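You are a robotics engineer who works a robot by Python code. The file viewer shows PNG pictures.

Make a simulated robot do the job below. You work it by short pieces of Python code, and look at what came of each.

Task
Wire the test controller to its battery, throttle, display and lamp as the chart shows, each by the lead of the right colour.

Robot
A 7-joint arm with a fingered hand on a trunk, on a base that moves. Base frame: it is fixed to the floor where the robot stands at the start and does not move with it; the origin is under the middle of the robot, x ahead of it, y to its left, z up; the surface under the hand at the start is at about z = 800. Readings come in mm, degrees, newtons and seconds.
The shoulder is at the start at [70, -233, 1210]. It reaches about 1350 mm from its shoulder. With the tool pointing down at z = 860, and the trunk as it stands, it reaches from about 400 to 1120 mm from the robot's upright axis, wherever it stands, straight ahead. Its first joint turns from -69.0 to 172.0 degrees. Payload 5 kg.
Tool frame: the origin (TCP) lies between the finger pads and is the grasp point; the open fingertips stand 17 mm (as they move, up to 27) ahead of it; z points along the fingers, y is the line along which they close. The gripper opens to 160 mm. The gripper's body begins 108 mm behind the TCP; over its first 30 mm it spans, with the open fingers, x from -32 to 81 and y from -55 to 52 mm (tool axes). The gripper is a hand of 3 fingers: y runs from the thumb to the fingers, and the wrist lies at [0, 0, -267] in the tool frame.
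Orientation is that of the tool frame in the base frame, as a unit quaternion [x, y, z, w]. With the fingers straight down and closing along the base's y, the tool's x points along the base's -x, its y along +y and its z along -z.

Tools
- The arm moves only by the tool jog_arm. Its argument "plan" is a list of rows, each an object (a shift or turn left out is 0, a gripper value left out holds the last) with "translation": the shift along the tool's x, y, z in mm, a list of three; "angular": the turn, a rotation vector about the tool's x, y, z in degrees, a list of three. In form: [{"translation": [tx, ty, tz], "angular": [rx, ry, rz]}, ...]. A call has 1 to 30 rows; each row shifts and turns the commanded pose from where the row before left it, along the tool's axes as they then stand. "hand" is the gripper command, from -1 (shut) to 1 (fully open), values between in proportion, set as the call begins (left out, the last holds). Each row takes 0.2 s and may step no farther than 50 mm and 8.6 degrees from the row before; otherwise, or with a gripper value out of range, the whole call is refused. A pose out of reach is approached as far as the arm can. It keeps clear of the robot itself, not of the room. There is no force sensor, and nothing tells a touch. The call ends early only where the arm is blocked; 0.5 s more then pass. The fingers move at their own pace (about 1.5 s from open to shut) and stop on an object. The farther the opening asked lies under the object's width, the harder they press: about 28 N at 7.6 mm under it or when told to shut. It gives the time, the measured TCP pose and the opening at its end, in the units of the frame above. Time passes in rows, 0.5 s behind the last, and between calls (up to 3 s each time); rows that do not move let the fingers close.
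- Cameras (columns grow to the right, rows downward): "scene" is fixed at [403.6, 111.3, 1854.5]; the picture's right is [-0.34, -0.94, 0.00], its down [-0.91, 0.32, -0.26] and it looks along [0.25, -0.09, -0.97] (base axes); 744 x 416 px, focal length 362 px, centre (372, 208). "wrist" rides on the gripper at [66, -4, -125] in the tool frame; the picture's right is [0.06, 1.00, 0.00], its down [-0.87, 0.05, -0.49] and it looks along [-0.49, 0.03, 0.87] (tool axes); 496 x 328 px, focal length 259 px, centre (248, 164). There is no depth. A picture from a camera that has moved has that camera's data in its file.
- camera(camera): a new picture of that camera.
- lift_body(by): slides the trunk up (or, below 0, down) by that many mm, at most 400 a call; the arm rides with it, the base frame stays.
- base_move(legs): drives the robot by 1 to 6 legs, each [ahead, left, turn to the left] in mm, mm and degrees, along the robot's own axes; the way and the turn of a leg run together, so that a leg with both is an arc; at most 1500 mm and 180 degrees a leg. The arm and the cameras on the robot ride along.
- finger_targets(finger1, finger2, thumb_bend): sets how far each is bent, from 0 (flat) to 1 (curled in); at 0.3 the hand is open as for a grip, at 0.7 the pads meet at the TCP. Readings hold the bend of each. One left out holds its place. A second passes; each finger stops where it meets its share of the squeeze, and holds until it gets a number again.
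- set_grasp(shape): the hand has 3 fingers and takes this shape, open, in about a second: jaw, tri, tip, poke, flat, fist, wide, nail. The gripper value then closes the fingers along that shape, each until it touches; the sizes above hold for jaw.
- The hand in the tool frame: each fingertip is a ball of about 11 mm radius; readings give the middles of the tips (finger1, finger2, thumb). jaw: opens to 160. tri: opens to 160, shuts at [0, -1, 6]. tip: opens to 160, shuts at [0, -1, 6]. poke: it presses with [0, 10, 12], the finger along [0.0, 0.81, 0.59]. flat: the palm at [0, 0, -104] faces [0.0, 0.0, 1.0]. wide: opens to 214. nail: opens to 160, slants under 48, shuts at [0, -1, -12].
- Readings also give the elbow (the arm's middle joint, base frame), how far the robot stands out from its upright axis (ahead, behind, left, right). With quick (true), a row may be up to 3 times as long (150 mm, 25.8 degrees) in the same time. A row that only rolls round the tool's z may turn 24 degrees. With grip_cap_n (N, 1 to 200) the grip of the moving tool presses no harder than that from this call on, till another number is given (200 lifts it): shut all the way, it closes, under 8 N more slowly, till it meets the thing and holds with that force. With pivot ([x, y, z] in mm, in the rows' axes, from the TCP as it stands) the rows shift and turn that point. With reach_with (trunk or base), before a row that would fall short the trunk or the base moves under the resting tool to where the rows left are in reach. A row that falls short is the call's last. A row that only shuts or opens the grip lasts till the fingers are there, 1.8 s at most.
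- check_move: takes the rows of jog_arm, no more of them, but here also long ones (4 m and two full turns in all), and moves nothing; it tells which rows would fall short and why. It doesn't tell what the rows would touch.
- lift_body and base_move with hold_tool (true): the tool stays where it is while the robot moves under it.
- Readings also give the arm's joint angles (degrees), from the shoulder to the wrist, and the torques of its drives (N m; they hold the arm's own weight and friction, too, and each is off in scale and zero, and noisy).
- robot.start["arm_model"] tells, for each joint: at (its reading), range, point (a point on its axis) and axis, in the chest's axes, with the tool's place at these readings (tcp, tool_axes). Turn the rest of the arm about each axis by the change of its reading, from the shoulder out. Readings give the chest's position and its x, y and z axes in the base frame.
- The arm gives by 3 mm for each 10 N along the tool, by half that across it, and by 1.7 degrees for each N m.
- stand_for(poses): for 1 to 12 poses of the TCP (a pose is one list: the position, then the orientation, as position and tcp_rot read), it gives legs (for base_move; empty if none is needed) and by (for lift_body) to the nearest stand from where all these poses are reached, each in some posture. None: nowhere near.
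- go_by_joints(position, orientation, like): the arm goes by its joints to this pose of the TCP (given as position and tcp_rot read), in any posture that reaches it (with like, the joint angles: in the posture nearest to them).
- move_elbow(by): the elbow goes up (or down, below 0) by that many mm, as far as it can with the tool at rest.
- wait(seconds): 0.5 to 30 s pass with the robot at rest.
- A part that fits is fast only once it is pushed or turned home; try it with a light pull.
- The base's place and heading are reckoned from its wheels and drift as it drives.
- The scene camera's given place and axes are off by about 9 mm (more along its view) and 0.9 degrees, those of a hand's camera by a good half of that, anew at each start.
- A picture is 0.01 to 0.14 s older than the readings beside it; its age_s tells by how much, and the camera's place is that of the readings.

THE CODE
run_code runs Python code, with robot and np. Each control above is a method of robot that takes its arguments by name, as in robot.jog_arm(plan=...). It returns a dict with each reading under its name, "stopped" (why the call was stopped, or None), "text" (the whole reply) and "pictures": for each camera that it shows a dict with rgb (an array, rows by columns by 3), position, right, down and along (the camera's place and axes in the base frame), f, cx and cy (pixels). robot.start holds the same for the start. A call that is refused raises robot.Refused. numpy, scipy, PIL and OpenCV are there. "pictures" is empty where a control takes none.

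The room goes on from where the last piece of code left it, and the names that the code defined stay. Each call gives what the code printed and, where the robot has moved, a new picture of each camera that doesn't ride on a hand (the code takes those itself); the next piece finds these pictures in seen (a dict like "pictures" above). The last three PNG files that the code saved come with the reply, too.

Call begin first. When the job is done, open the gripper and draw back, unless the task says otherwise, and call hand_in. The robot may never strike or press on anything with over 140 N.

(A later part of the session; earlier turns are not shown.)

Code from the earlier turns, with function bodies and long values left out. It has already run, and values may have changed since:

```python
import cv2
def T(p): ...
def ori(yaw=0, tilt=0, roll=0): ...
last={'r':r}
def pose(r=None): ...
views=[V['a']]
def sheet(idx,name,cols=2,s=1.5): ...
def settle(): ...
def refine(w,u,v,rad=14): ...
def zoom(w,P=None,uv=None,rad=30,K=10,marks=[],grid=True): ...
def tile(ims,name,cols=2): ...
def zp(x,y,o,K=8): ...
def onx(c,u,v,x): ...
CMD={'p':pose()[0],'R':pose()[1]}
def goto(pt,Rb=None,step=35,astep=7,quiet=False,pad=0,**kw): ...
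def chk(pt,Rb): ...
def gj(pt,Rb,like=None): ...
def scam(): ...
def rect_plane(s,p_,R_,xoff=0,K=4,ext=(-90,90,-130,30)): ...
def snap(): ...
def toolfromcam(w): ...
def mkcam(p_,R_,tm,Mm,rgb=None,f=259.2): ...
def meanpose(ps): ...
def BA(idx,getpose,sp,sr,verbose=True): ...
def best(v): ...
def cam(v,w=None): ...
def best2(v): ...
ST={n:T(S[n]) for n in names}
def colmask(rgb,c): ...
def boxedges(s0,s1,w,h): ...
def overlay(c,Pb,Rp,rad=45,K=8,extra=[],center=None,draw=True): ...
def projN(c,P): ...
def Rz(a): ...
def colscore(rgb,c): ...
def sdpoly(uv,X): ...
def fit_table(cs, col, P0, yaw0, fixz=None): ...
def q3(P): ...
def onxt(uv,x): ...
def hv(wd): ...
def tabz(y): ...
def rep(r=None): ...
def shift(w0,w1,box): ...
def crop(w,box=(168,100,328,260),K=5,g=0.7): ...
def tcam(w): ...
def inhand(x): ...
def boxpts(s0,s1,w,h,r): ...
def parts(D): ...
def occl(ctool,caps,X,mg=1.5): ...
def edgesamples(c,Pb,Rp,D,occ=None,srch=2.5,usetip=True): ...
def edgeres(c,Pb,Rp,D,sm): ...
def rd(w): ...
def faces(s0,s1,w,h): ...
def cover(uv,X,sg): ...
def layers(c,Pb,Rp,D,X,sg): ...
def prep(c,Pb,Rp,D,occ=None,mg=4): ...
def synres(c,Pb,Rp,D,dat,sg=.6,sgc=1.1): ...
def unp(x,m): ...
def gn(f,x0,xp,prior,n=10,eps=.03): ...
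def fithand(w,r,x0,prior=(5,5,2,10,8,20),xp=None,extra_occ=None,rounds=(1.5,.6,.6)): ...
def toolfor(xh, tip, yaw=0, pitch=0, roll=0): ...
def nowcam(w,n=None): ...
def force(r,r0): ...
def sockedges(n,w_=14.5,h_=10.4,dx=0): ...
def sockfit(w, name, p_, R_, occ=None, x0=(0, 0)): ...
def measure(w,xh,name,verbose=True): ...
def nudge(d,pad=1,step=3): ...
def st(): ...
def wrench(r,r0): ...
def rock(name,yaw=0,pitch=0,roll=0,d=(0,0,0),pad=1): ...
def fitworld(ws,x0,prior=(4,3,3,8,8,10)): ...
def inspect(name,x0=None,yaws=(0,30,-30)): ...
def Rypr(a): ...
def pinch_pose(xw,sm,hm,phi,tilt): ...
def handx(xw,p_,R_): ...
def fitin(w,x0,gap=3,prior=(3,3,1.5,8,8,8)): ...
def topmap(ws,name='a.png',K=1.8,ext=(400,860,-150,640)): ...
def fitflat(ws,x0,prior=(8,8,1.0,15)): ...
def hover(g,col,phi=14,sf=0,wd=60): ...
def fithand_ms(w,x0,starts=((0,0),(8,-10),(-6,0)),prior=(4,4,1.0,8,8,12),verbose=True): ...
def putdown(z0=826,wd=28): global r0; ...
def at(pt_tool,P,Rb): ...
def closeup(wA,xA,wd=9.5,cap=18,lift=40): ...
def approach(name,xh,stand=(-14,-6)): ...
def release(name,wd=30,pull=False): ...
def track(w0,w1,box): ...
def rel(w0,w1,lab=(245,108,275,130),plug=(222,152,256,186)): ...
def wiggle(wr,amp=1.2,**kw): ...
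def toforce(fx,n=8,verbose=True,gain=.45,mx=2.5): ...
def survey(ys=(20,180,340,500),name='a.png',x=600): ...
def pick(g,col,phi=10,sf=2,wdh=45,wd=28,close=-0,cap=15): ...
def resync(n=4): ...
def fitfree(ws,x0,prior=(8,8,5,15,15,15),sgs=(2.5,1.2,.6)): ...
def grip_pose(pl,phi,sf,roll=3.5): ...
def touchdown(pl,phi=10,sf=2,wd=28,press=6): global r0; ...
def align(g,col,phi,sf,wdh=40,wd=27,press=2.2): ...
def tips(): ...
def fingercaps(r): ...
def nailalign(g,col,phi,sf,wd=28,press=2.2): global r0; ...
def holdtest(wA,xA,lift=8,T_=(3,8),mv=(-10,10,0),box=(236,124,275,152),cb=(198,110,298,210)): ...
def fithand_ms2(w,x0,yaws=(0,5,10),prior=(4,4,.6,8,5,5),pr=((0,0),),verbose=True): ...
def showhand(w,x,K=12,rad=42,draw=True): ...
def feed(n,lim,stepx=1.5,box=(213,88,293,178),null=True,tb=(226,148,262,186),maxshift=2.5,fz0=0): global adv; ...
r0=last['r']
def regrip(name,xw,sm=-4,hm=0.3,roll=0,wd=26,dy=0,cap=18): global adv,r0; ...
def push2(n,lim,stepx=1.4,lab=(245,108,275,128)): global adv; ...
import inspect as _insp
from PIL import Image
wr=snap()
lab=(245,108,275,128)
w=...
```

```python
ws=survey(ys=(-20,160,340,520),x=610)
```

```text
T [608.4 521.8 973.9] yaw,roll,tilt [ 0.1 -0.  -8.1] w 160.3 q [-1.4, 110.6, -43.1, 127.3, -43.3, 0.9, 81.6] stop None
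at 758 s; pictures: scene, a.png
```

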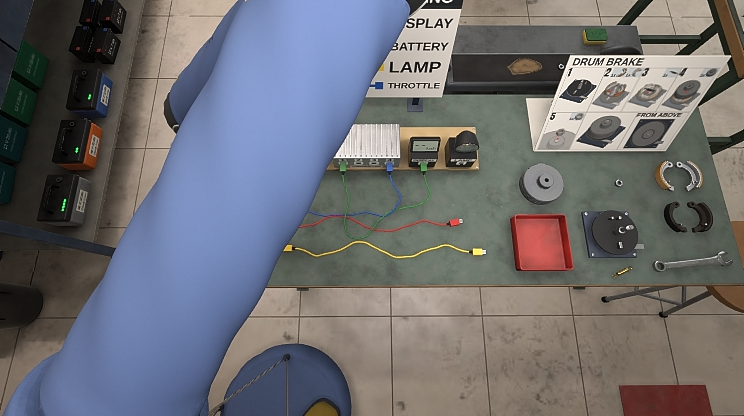

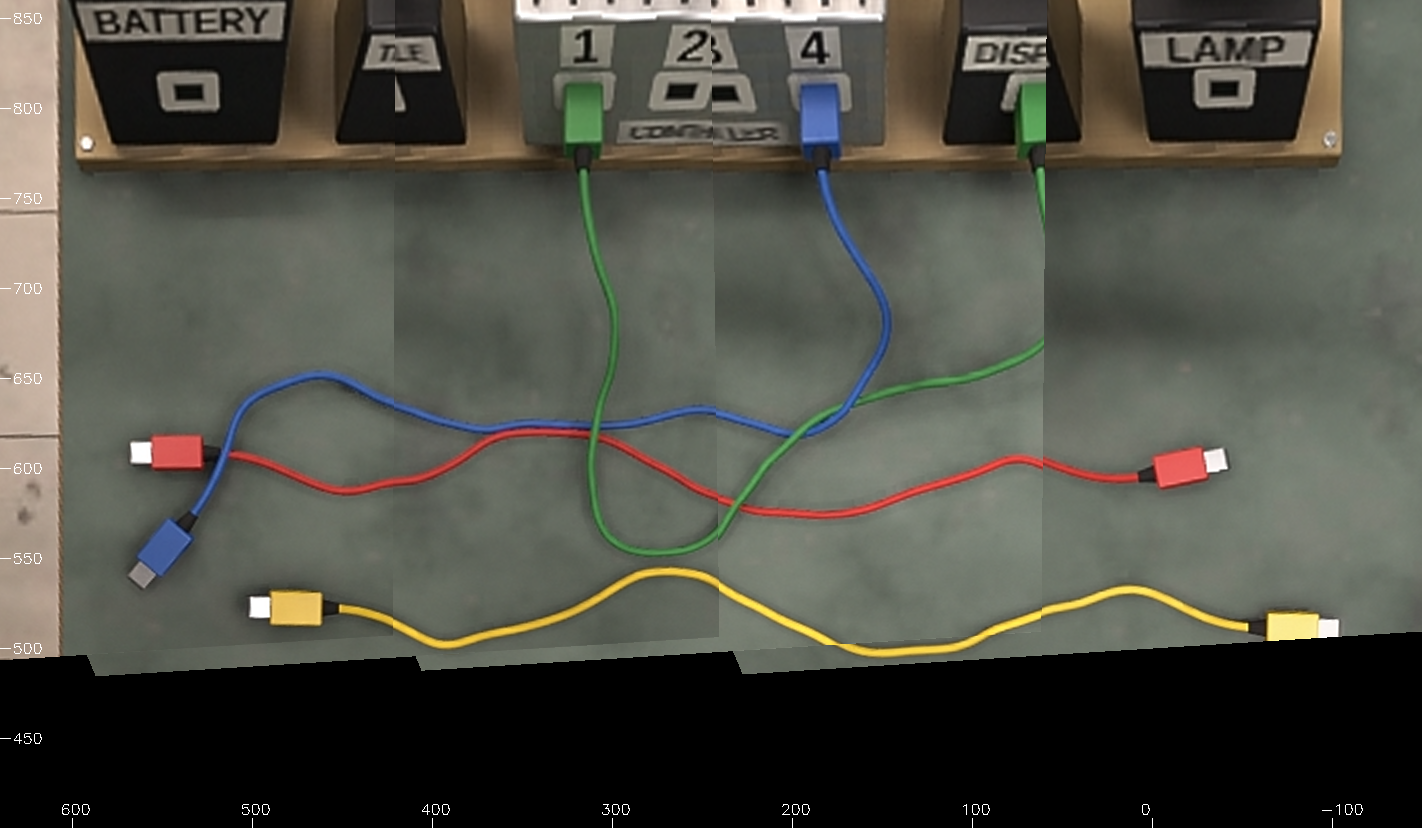

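```python
last['r']=robot.set_grasp(shape='nail');last['r']=robot.jog_arm(plan=[{}],hand=hv(42))
g=(557,549,143)
P,Rg=grip_pose(np.array([g[0],g[1],tabz(g[1])+6,g[2]]),20,-2,0);print(P)
goto([590,530,930],ori(80,0),astep=8)
goto([P[0],P[1],900],Rg,astep=8,pad=2);w=snap()
Image.fromarray(np.ascontiguousarray(np.rot90(w['rgb'],2))).resize((992,656),Image.LANCZOS).save('b.png')
```

```text
[566.4 545.2 816.7]
T [590.  529.3 929.5] yaw,roll,tilt [80.1 -0.2  0.1] w 40.9 q [-8.9, 106.7, -40.1, 131.2, -40.4, -16.0, 4.2] stop None
T [565.1 545.3 900. ] yaw,roll,tilt [163.2   0.   -0.3] w 40.9 q [-15.0, 101.4, -33.4, 131.1, -43.7, -20.3, -77.4] stop None
at 767 s; pictures: scene, b.png
```

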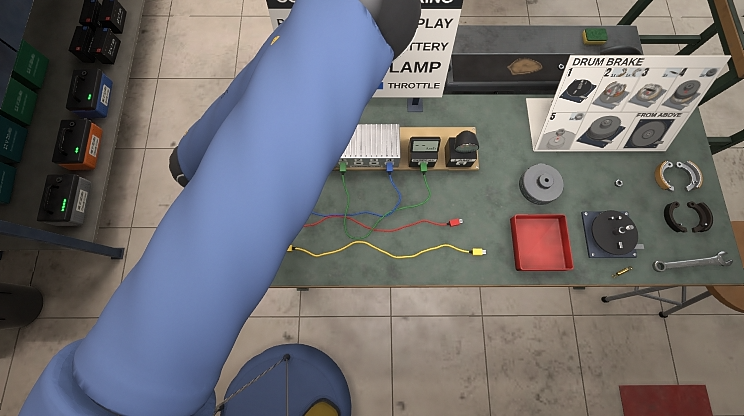

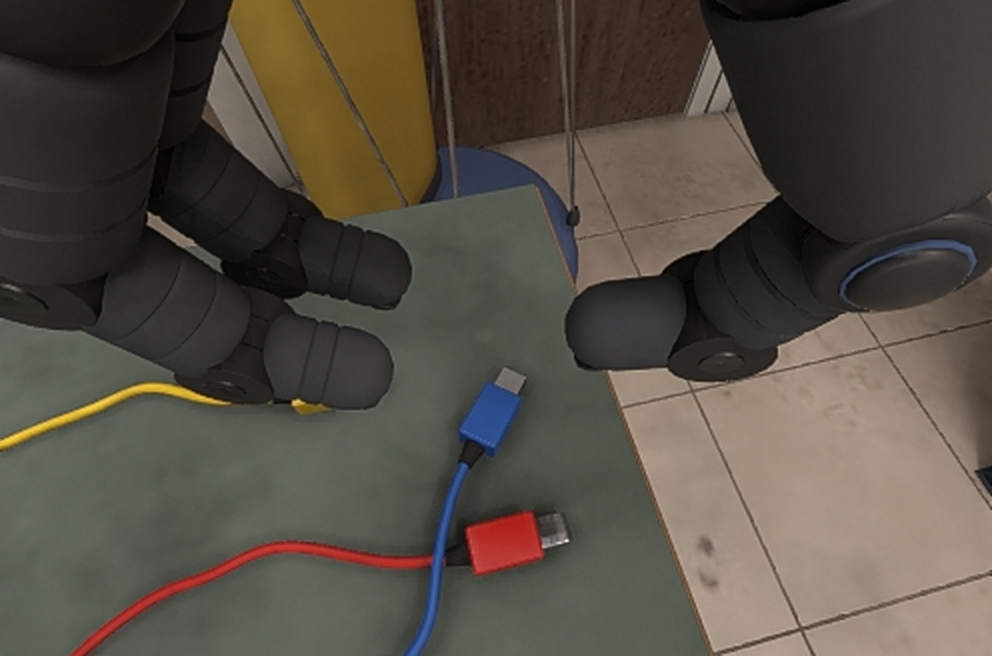

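```python
resync(2)
wA,xA=nailalign(g,'b',20,-2)
tile([crop(wA,(188,90,308,210),5)],'b.png')
```

```text
resync [-1.2 -0.1 -0.2] [-0.  -0.2  0.1]
resync [1.3 0.  0. ] [0.  0.3 0.1]
plug [554.4 549.1 805.  138. ]
contact z 800.9 expected 798.7 [-0.3  0.5 -2.2] [[24.2, -12.4], [24.5, -11.9], [-25.3, -13.0]]
before [ 10.1  -0.3   3.8 -20.3  -0.   -0. ]
at 777 s; pictures: scene, a.png, b.png
```

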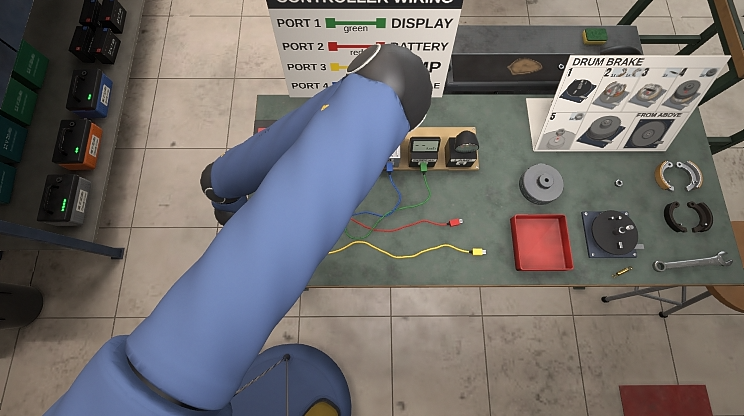

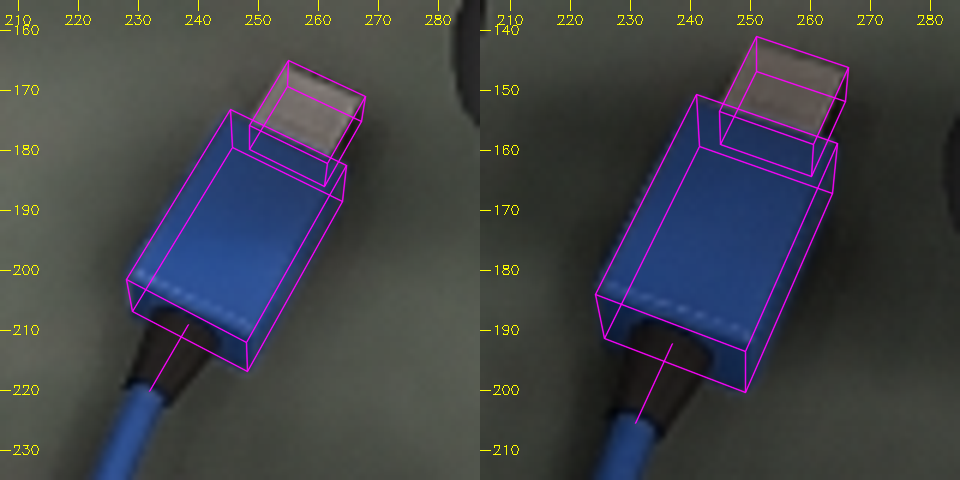

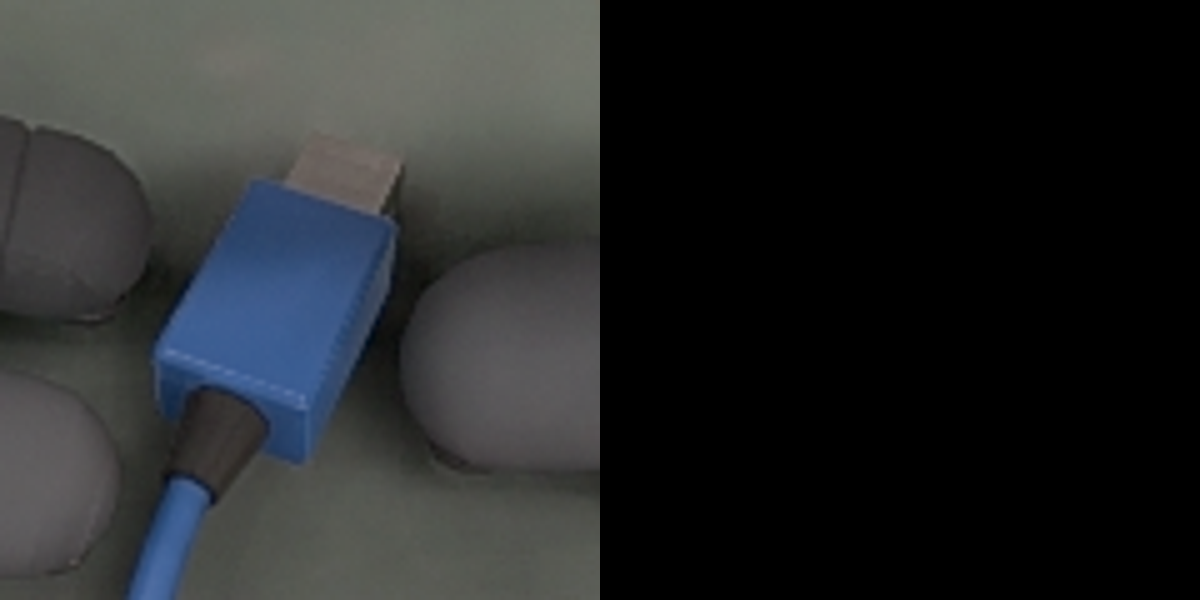

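```python
for i in range(6):
    nudge([0,0,-.7]);F=force(last['r'],r0);print(T(CMD['p']),T(pose(last['r'])[0]),F,tips())
    if F[2]<-4: break
wA=snap();xA=fithand(wA,rd(wA),xA+[0,0,2,0,0,0],prior=(4,4,1,8,.05,.05))[0];print(xA)
```

```text
[563.4 544.6 800.2] [563.4 542.9 799. ] [-0.3  0.1 -1.6] [[24.2, -12.4], [24.5, -11.9], [-25.3, -13.0]]
[563.4 544.6 799.5] [563.5 542.8 799.1] [-0.2  0.4 -1.7] [[24.2, -12.4], [25.1, -10.7], [-25.3, -13.0]]
[563.4 544.6 798.8] [563.7 542.9 798.5] [-0.2  0.5 -3.7] [[24.2, -12.4], [25.1, -12.7], [-25.3, -13.0]]
[563.4 544.6 798.1] [563.7 542.9 798.5] [ 0.1  0.8 -4.5] [[24.2, -12.4], [25.1, -12.7], [-25.3, -13.0]]
[ 10.4   0.    6.2 -20.2  -0.1  -0. ]
at 780 s; pictures: scene
```

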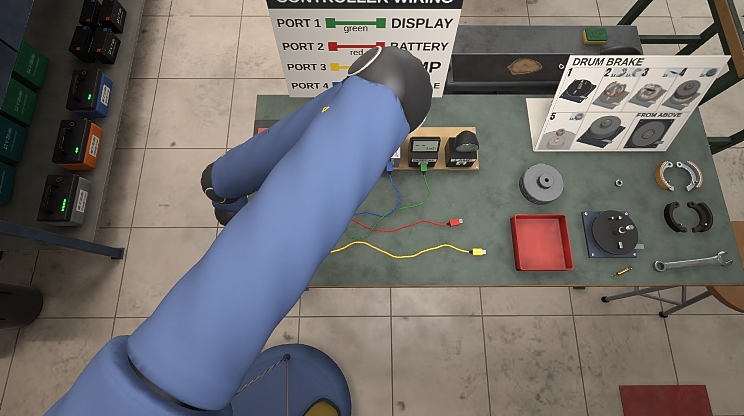

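```python
nudge([0,0,.7])
last['r']=robot.jog_arm(plan=[{}]*8,hand=-1,grip_cap_n=7)
xh=holdtest(wA,xA,lift=10,T_=(2,),mv=(8,-6,0),box=(236,110,275,140),cb=(198,95,298,195))
xh=fithand_ms2(views[-1][0],[10,-1,8,-20,0,0]);print(xh)
```

```text
closed [[15.1, -12.2], [14.5, -12.0], [-18.9, -13.4]]
[([10.5, -1.1, 6.6, -12.6, -4.4, -2.7], 0.202), ([7.3, -0.5, 11.3, -20.6, -5.7, -10.8], 0.259)]
[[15.1, -12.2], [14.3, -11.5], [-18.9, -13.4]]
2 [0. 0.] [[15.1, -12.2], [14.3, -11.5], [-18.9, -13.4]]
away [0. 0.]
back [0. 0.] [[15.1, -12.2], [14.3, -11.5], [-18.9, -13.4]]
[([10.4, -1.1, 6.7, -12.5, -4.5, -2.6], 0.166)]
[([9.8, -1.2, 7.6, -12.4, -5.0, -2.3], 0.178), ([9.8, -1.2, 7.6, -12.4, -5.0, -2.3], 0.178), ([9.8, -1.2, 7.6, -12.4, -5.0, -2.3], 0.178), ([9.8, -1.2, 7.6, -12.4, -5.0, -2.3], 0.178)]
[  9.8  -1.2   7.6 -12.4  -5.   -2.3]
at 789 s; pictures: scene, b.png
```

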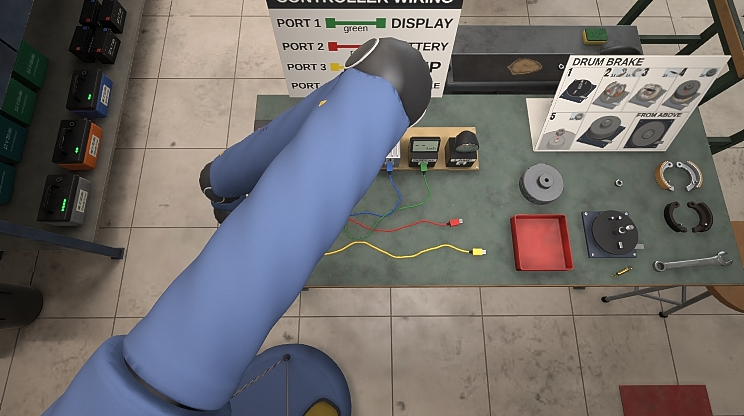

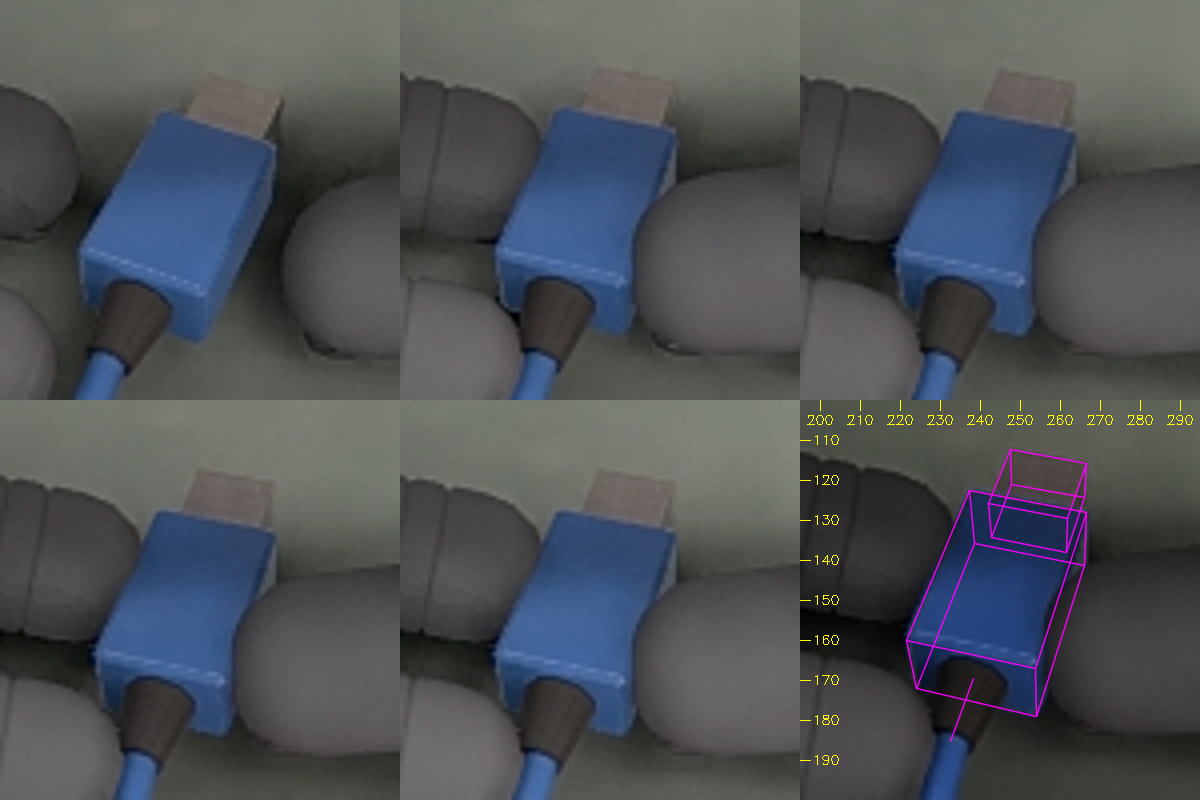

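```python
w0=views[-1][0];bx=(236,118,270,165)
def carry(path,w0,bx=bx,step=12,astep=5,lim=3):
    ims=[]
    for p_,yw in path:
        goto(p_,ori(yw,0),step=step,astep=astep,pad=1,quiet=True);w=snap();sh=track(w0,w,bx);print(p_,yw,sh,tips())
        ims.append(np.ascontiguousarray(np.rot90(w['rgb'],2)))
        if np.abs(sh).max()>lim: break
    tile(ims,'a.png',3)
carry([([570,540,850],158),([590,530,885],125),([615,505,890],85),([640,470,890],45),([660,430,885],12)],w0)
```

```text
[570, 540, 850] 158 [-1.4  0.1] [[15.1, -12.2], [14.3, -11.5], [-18.9, -13.4]]
[590, 530, 885] 125 [-3.1 -0.1] [[15.1, -12.2], [14.3, -11.5], [-18.9, -13.4]]
at 792 s; pictures: scene, a.png
```

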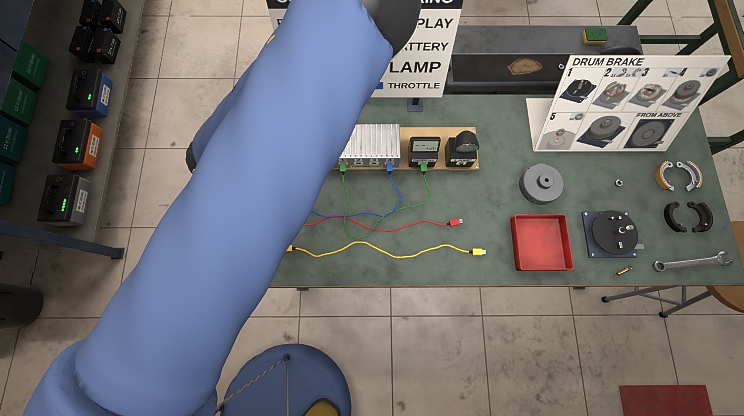

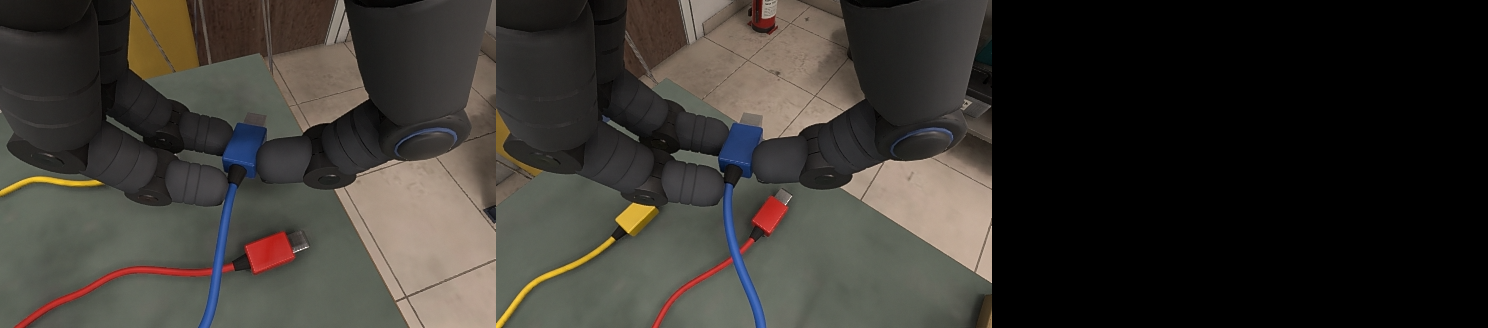

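```python
tile([crop(w_,(198,95,298,195),5) for w_ in (w0,views[-2][0],views[-1][0])],'a.png',3)
print(fithand_ms2(views[-1][0],[10,-1,8,-20,0,0]))
```

```text
[([10.2, -1.3, 7.1, -12.2, -4.6, -2.5], 0.107), ([10.2, -1.3, 7.1, -12.2, -4.6, -2.5], 0.107), ([10.2, -1.3, 7.1, -12.2, -4.6, -2.4], 0.107), ([10.2, -1.3, 7.1, -12.2, -4.6, -2.4], 0.107)]
[ 10.2  -1.3   7.1 -12.2  -4.6  -2.5]
at 792 s; pictures: a.png
```

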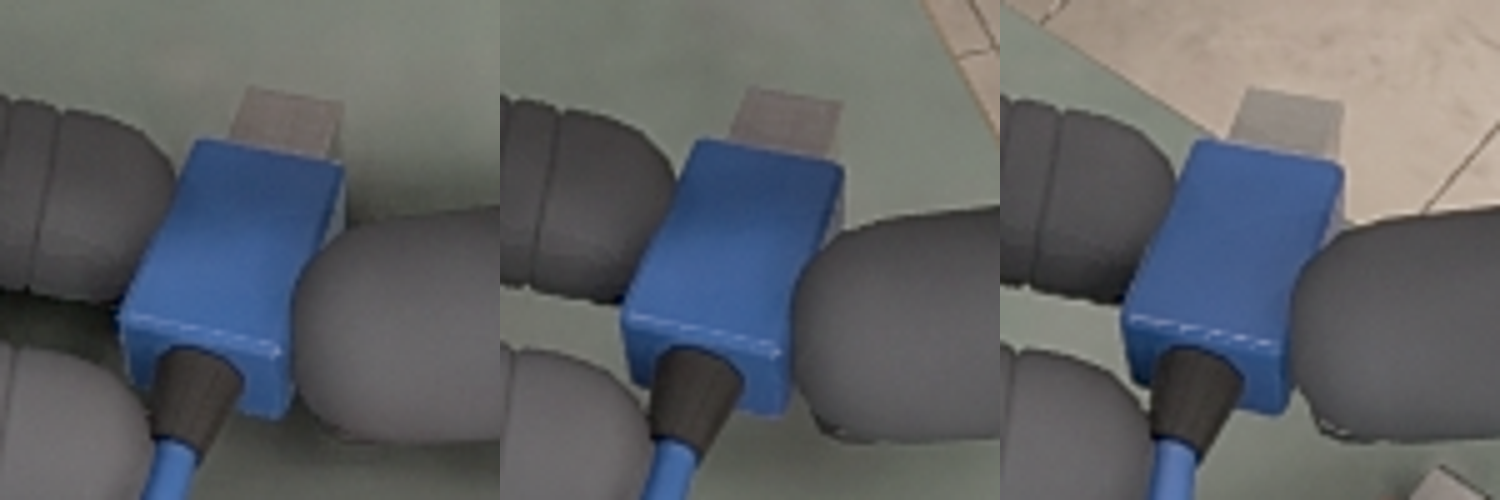

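```python
bx=(226,152,254,180)
carry([([615,505,890],85),([640,470,890],45),([660,430,885],12)],w0,bx)
resync(2);w=snap();xh=fithand_ms2(w,[10,-1,7.4,-20,0,0]);print(xh)
tile([crop(w,(198,95,298,195),5),overlay(tcam(w),*inhand(xh),rad=50,K=5)],'b.png')
```

```text
[615, 505, 890] 85 [ 0.4 -1.5] [[15.1, -12.2], [14.3, -11.5], [-18.9, -13.4]]
[640, 470, 890] 45 [ 0.6 -2.4] [[15.1, -12.2], [14.3, -11.5], [-18.9, -13.4]]
[660, 430, 885] 12 [ 0.4 -2.5] [[15.1, -12.2], [14.3, -11.5], [-18.9, -13.4]]
resync [-0.3  0.6 -0.1] [-0.  -0.5  0.1]
[([10.8, -1.4, 6.6, -12.3, -5.2, -5.3], 0.434), ([10.8, -1.4, 6.6, -12.3, -5.2, -5.3], 0.434), ([10.8, -1.4, 6.6, -12.3, -5.2, -5.3], 0.434), ([10.8, -1.4, 6.6, -12.3, -5.2, -5.3], 0.434)]
[ 10.8  -1.4   6.6 -12.3  -5.2  -5.3]
at 801 s; pictures: scene, a.png, b.png
```

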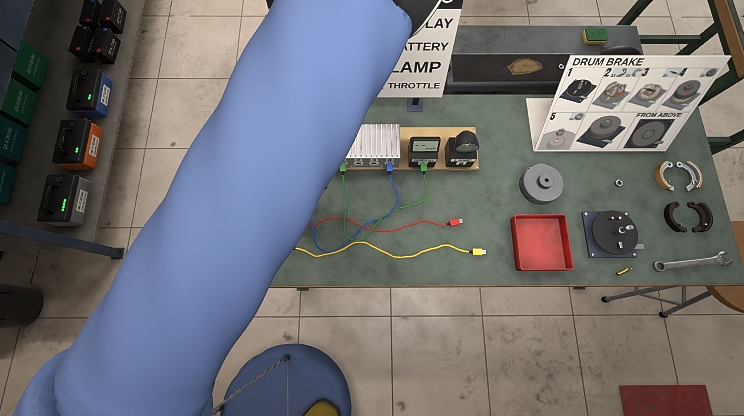

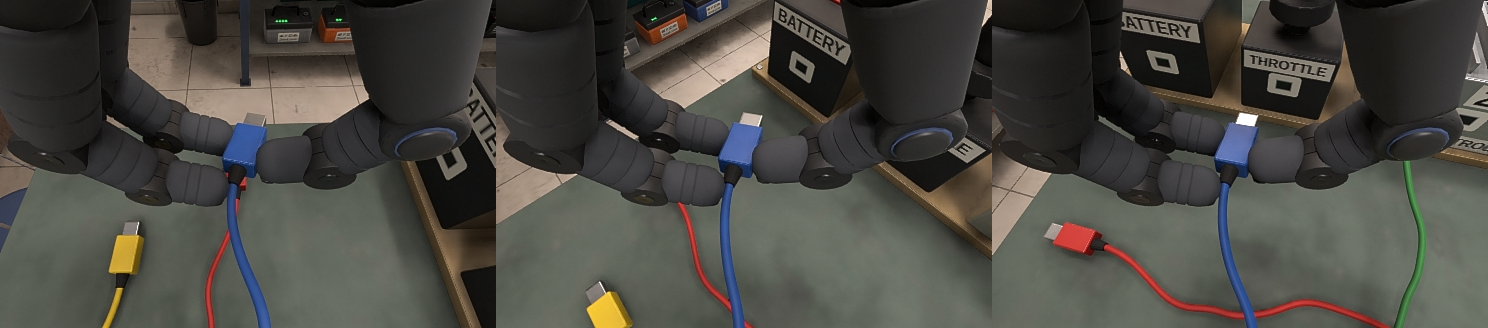

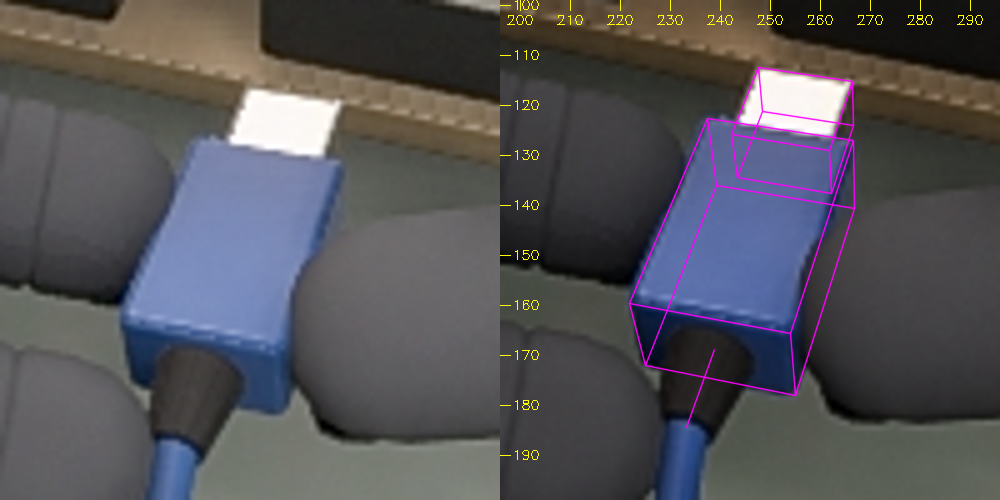

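```python
tile([cv2.resize(np.ascontiguousarray(np.rot90(w_['rgb'],2)),None,fx=1.5,fy=1.5,interpolation=cv2.INTER_CUBIC) for w_ in ws[2:4]],'a.png',2)
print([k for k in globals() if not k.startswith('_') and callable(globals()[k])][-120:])
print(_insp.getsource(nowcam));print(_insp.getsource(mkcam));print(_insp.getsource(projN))
```

```text
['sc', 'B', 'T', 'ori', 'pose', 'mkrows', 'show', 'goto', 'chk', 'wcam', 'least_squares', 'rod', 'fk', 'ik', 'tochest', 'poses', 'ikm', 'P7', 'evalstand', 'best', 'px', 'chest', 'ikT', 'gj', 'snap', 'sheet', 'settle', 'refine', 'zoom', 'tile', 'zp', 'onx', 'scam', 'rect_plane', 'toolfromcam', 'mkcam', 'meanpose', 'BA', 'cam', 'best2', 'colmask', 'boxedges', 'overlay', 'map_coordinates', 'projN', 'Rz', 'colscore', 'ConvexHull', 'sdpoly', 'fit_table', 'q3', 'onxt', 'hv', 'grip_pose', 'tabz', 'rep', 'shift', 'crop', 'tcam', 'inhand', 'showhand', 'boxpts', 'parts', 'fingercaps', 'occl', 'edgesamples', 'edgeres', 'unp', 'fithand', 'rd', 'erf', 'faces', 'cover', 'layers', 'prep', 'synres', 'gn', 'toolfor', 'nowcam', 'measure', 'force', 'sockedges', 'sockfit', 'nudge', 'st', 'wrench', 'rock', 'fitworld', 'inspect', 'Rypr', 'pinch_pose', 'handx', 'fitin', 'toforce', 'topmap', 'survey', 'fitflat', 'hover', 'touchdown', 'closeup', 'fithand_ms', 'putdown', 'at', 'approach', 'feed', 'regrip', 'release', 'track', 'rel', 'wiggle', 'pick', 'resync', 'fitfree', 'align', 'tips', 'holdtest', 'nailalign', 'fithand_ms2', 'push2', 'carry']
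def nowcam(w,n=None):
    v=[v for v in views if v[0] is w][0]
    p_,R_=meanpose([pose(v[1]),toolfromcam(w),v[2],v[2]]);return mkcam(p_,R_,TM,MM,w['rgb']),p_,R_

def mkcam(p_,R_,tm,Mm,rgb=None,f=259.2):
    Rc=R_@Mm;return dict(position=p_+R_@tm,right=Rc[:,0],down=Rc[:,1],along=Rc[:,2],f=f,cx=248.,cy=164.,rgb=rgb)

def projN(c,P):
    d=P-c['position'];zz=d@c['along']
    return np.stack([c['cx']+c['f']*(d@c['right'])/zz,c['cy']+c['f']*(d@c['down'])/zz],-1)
at 801 s; pictures: a.png
```

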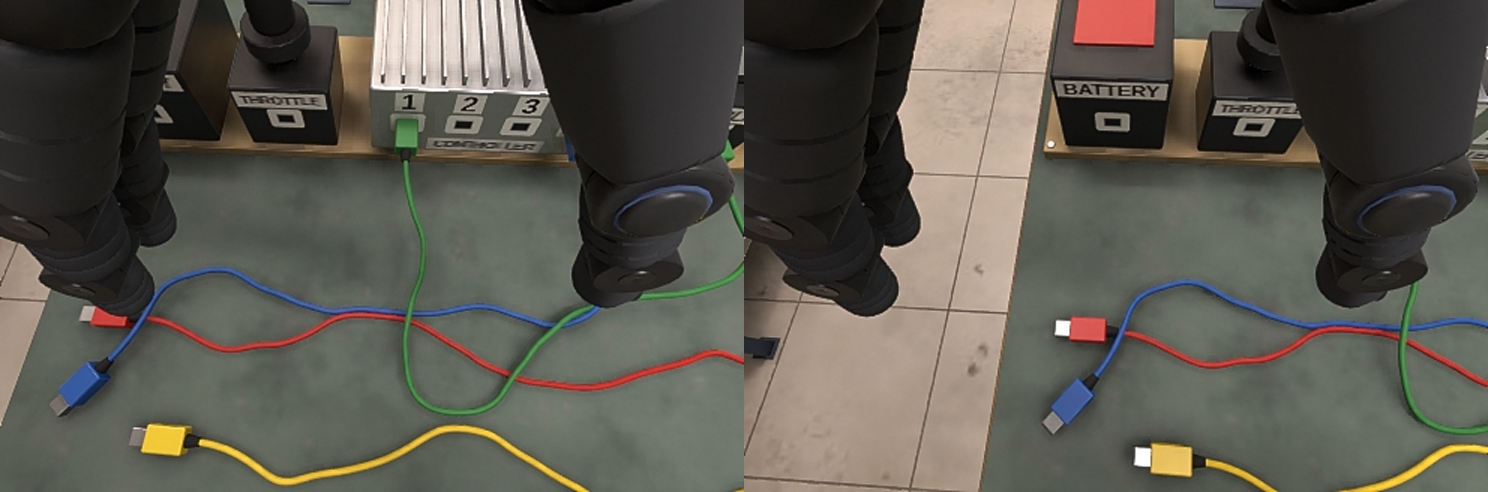

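```python
xh=np.array([10.3,-1.3,7.1,-12.2,-4.4,-3.0])
e=approach('thr',xh)
```

```text
T [722.3 416.5 841.1] yaw,roll,tilt [12.2  2.3  4.7] w 11.1 q [-3.4, 105.4, -59.7, 112.1, -21.2, -7.4, 53.3] stop None
tip - socket [-13.79, -0.76, -0.21] ypr [ 0.  -0.1  0.1] fit [ 0.4  0.4 13.2  9.2] true-cmd [ 0.2 -0.8 -0.1]
tip - socket [-7.06, 0.58, -0.45] ypr [ 0.  -0.1  0.1] fit [-0.1  1.2 13.3  9.4] true-cmd [-0.9 -0.2 -0.6]
[([10.2, -1.2, 7.6, -12.2, -5.5, -5.0], 0.5)]
at 806 s; pictures: scene, a.png
```

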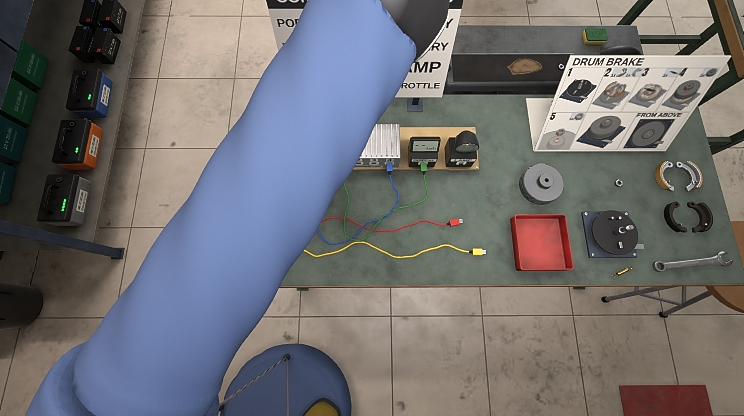

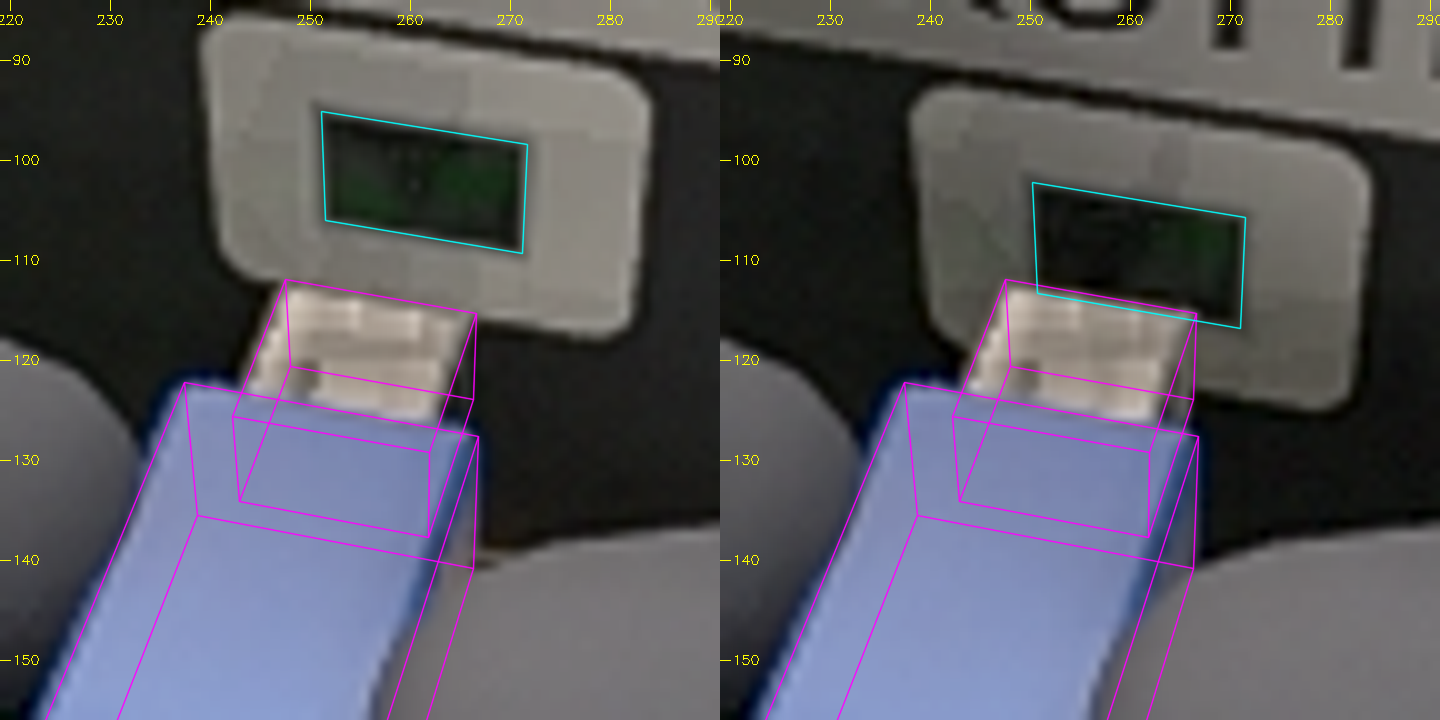

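```python
nudge([3,-e[1]*.6,0.2]);r0=last['r'];adv=-3.5;snap();feed(8,8,null=False)
```

```text
-2.0 F [-0.1 -0.   0.3] j7 0.0 cmd [734.4 417.7 841.6] shift [0. 0.]
-0.5 F [-0.6 -0.3  3.1] j7 0.02 cmd [735.9 417.7 841.6] shift [0. 0.]
1.0 F [-0.3 -0.   1.1] j7 0.04 cmd [737.4 417.7 841.6] shift [0. 0.]
2.5 F [ 0.8 -0.5  0.7] j7 -0.02 cmd [738.9 417.7 841.6] shift [-0.2  0.2]
4.0 F [ 2.6 -0.7  0.8] j7 0.01 cmd [740.4 417.7 841.6] shift [-0.2  0.6]
5.5 F [ 3.5 -0.9  1.2] j7 0.04 cmd [741.9 417.7 841.6] shift [-0.4  0.8]
7.0 F [ 3.4 -0.6  2.1] j7 0.06 cmd [743.4 417.7 841.6] shift [-0.4  0.9]
8.5 F [ 4.1 -0.8  3.1] j7 0.06 cmd [744.9 417.7 841.6] shift [-0.4  1. ]
at 811 s; pictures: scene, a.png
```

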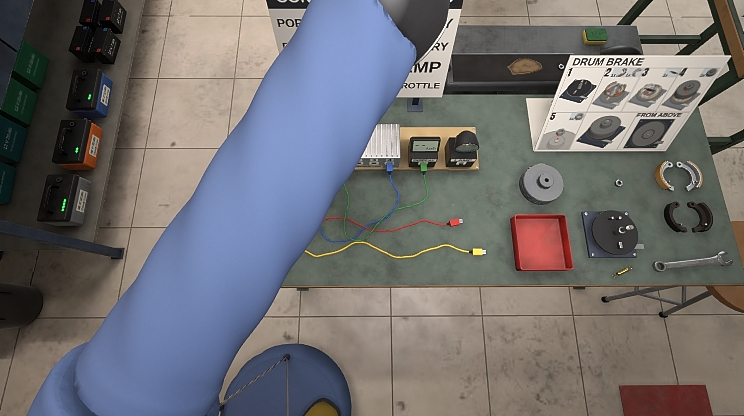

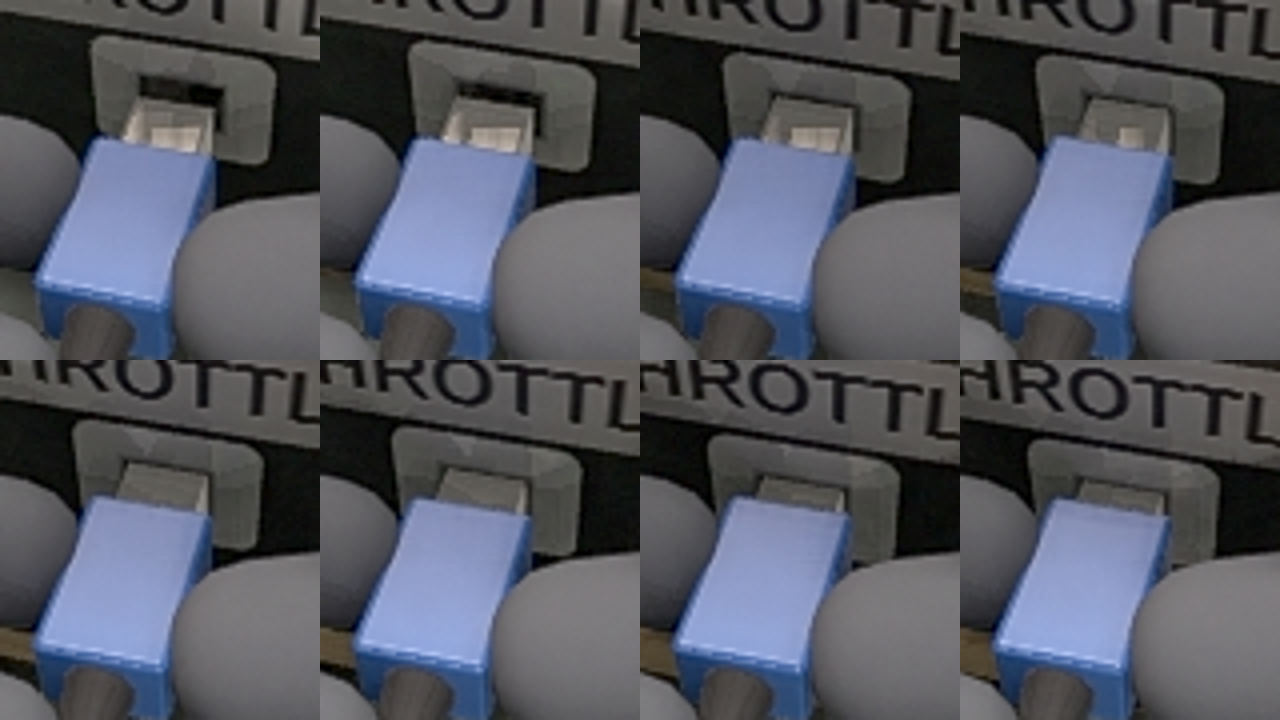

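```python
last['r']=robot.jog_arm(plan=[{}]*3,hand=-1,grip_cap_n=12);snap();st();feed(8,12,null=False)
```

```text
F [ 4.  -0.4  2.7] err [-2.8 -0.7 -0.7] rot [ 0.3  0.2 -0.1] w 10.7 dtq [2.0, 4.45, 1.72, -4.54, 0.62, -0.99, 0.02]
10.0 F [ 6.  -0.4  2.4] j7 -0.06 cmd [746.4 417.7 841.6] shift [0.  0.2]
11.5 F [ 6.8 -0.7  2.8] j7 0.0 cmd [747.9 417.7 841.6] shift [-0.1  0.4]
13.0 F [ 9.  -0.4  3.7] j7 0.02 cmd [749.4 417.7 841.6] shift [-0.1  0.9]
14.5 F [10.2 -0.4  2.6] j7 -0.03 cmd [750.9 417.7 841.6] shift [-0.1  1.2]
16.0 F [ 7.9 -0.4  5.6] j7 0.01 cmd [752.4 417.7 841.6] shift [-0.1  1.2]
17.5 F [ 9.9 -0.2  6. ] j7 -0.02 cmd [753.9 417.7 841.6] shift [-0.1  1.6]
19.0 F [10.4 -0.8  5. ] j7 -0.04 cmd [755.4 417.7 841.6] shift [-0.2  1.6]
20.5 F [12.3 -1.8  6.3] j7 -0.07 cmd [756.9 417.7 841.6] shift [-0.6  1.9]
at 816 s; pictures: scene, a.png
```

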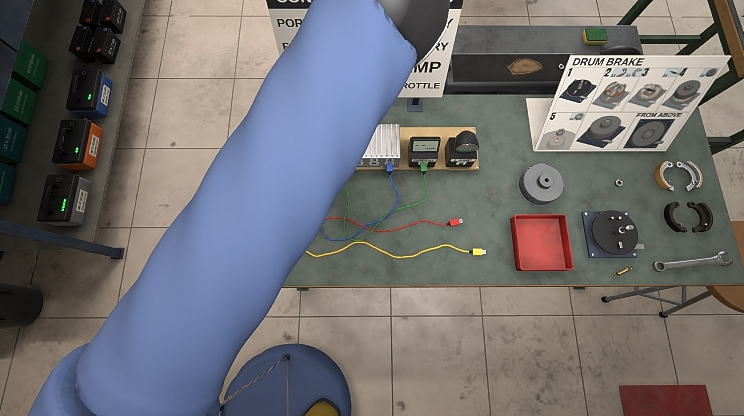

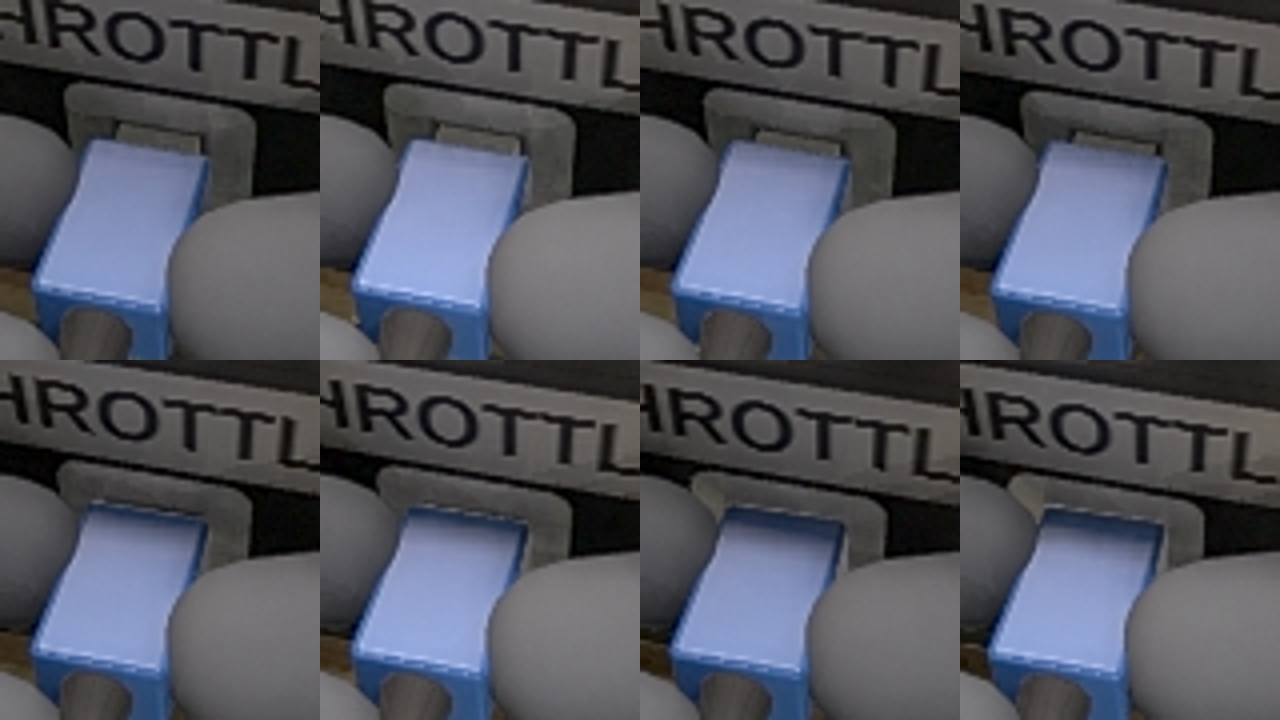

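```python
wr=snap();lab=(240,92,285,112);pb=(226,148,256,180)
toforce(15.5);w=snap();print(rel(wr,w,lab,pb))
for d in ([0,0,-1.],[0,0,1.]):
    nudge(d);w=snap();print(d,force(last['r'],r0),rel(wr,w,lab,pb))
w1=w
toforce(0.5);w2=snap();print(rel(wr,w2,lab,pb))
toforce(-4);w3=snap();print('pull',rel(wr,w3,lab,pb))
toforce(8);toforce(.5);w4=snap();print(rel(wr,w4,lab,pb))
tile([crop(w_,(213,88,293,178),4) for w_ in (wr,w1,w2,w3,w4)],'a.png',5)
```

```text
[759.  418.3 841.6] F [16.1 -2.1  8.5] err [-9.2 -1.1 -0.7] rot [ 0.2  0.2 -0.5] w 10.5 dtq [7.22, 15.9, 6.3, -18.43, 2.18, -3.93, -0.19]
[0.12, 0.0]
[0, 0, -1.0] [17.1 -1.1  4.6] [0.12, -0.25]
[0, 0, 1.0] [16.7 -1.6  8.5] [0.25, -0.12]
[750.8 418.9 841.6] F [-0.2  1.2  7.2] err [-2.  -1.6 -0. ] rot [ 0.2  0.3 -0.4] w 10.5 dtq [2.56, 3.85, 2.28, 0.18, 0.68, 0.04, -0.06]
[1.12, 0.5]
[748.4 418.4 841.6] F [-4.   1.3  3.2] err [ 1.  -1.8 -0.2] rot [ 0.1  0.3 -0.2] w 10.1 dtq [-0.09, -1.48, 0.63, 3.6, -0.1, 1.03, 0.0]
pull [1.25, 0.75]
[755.4 418.  841.6] F [ 8.  -0.7  4.9] err [-5.5  0.1 -1. ] rot [ 0.2  0.3 -0.3] w 10.7 dtq [3.91, 8.91, 3.13, -9.39, 1.25, -1.9, -0.11]
[750.5 418.2 841.6] F [1.5 0.3 5.3] err [-0.9 -0.1 -0.9] rot [ 0.1  0.1 -0.3] w 10.6 dtq [2.16, 4.45, 1.65, -1.99, 0.56, -0.38, -0.11]
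[0.88, 0.38]
at 824 s; pictures: scene, a.png
```

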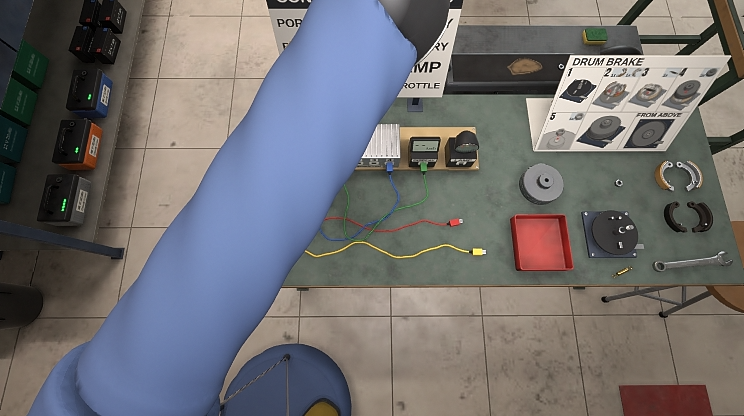

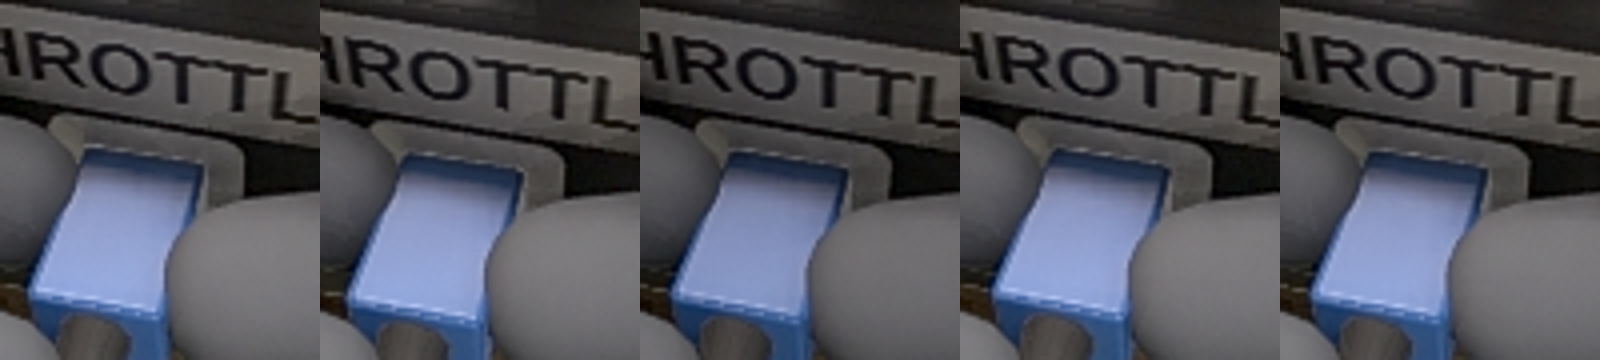

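```python
last['r']=robot.jog_arm(plan=[{}]*4,hand=hv(32));st()
nudge([-8,0,28],step=8);goto([690,418,895],ori(0,0),step=12,astep=4,quiet=True)
last['r']=robot.set_grasp(shape='jaw')
def insp1(name,x=700):
    y=ST[name][1];goto([x,y,890],ori(0,0),step=15,astep=5,hand=hv(100),pad=3,quiet=True);return snap()
def prof(w,cx=249,name=''):
    im=np.rot90(w['rgb'],2)[96:160,cx-32:cx+32];im=(255*(im/255.)**.7).astype(np.uint8)
    im=cv2.resize(np.ascontiguousarray(im),None,fx=8,fy=8,interpolation=cv2.INTER_CUBIC)
    for v in range(100,160,5): cv2.putText(im,'-%d'%v,(0,int((v-96)*8)+4),0,.4,(255,255,0),1)
    cv2.putText(im,name,(400,500),0,.8,(255,255,0),2)
    return im
wi={}
for n in ('thr','p1','p4','dis'): wi[n]=insp1(n)
tile([prof(wi[n],name=n) for n in wi],'a.png',2)
```

```text
F [ 3.4 -1.8  2.1] err [-2.1  0.7  1.4] rot [-0.1 -0.1 -0.6] w 32.3 dtq [0.3, 5.12, 0.61, -5.44, 0.03, -0.93, -0.18]
at 837 s; pictures: scene, a.png
```

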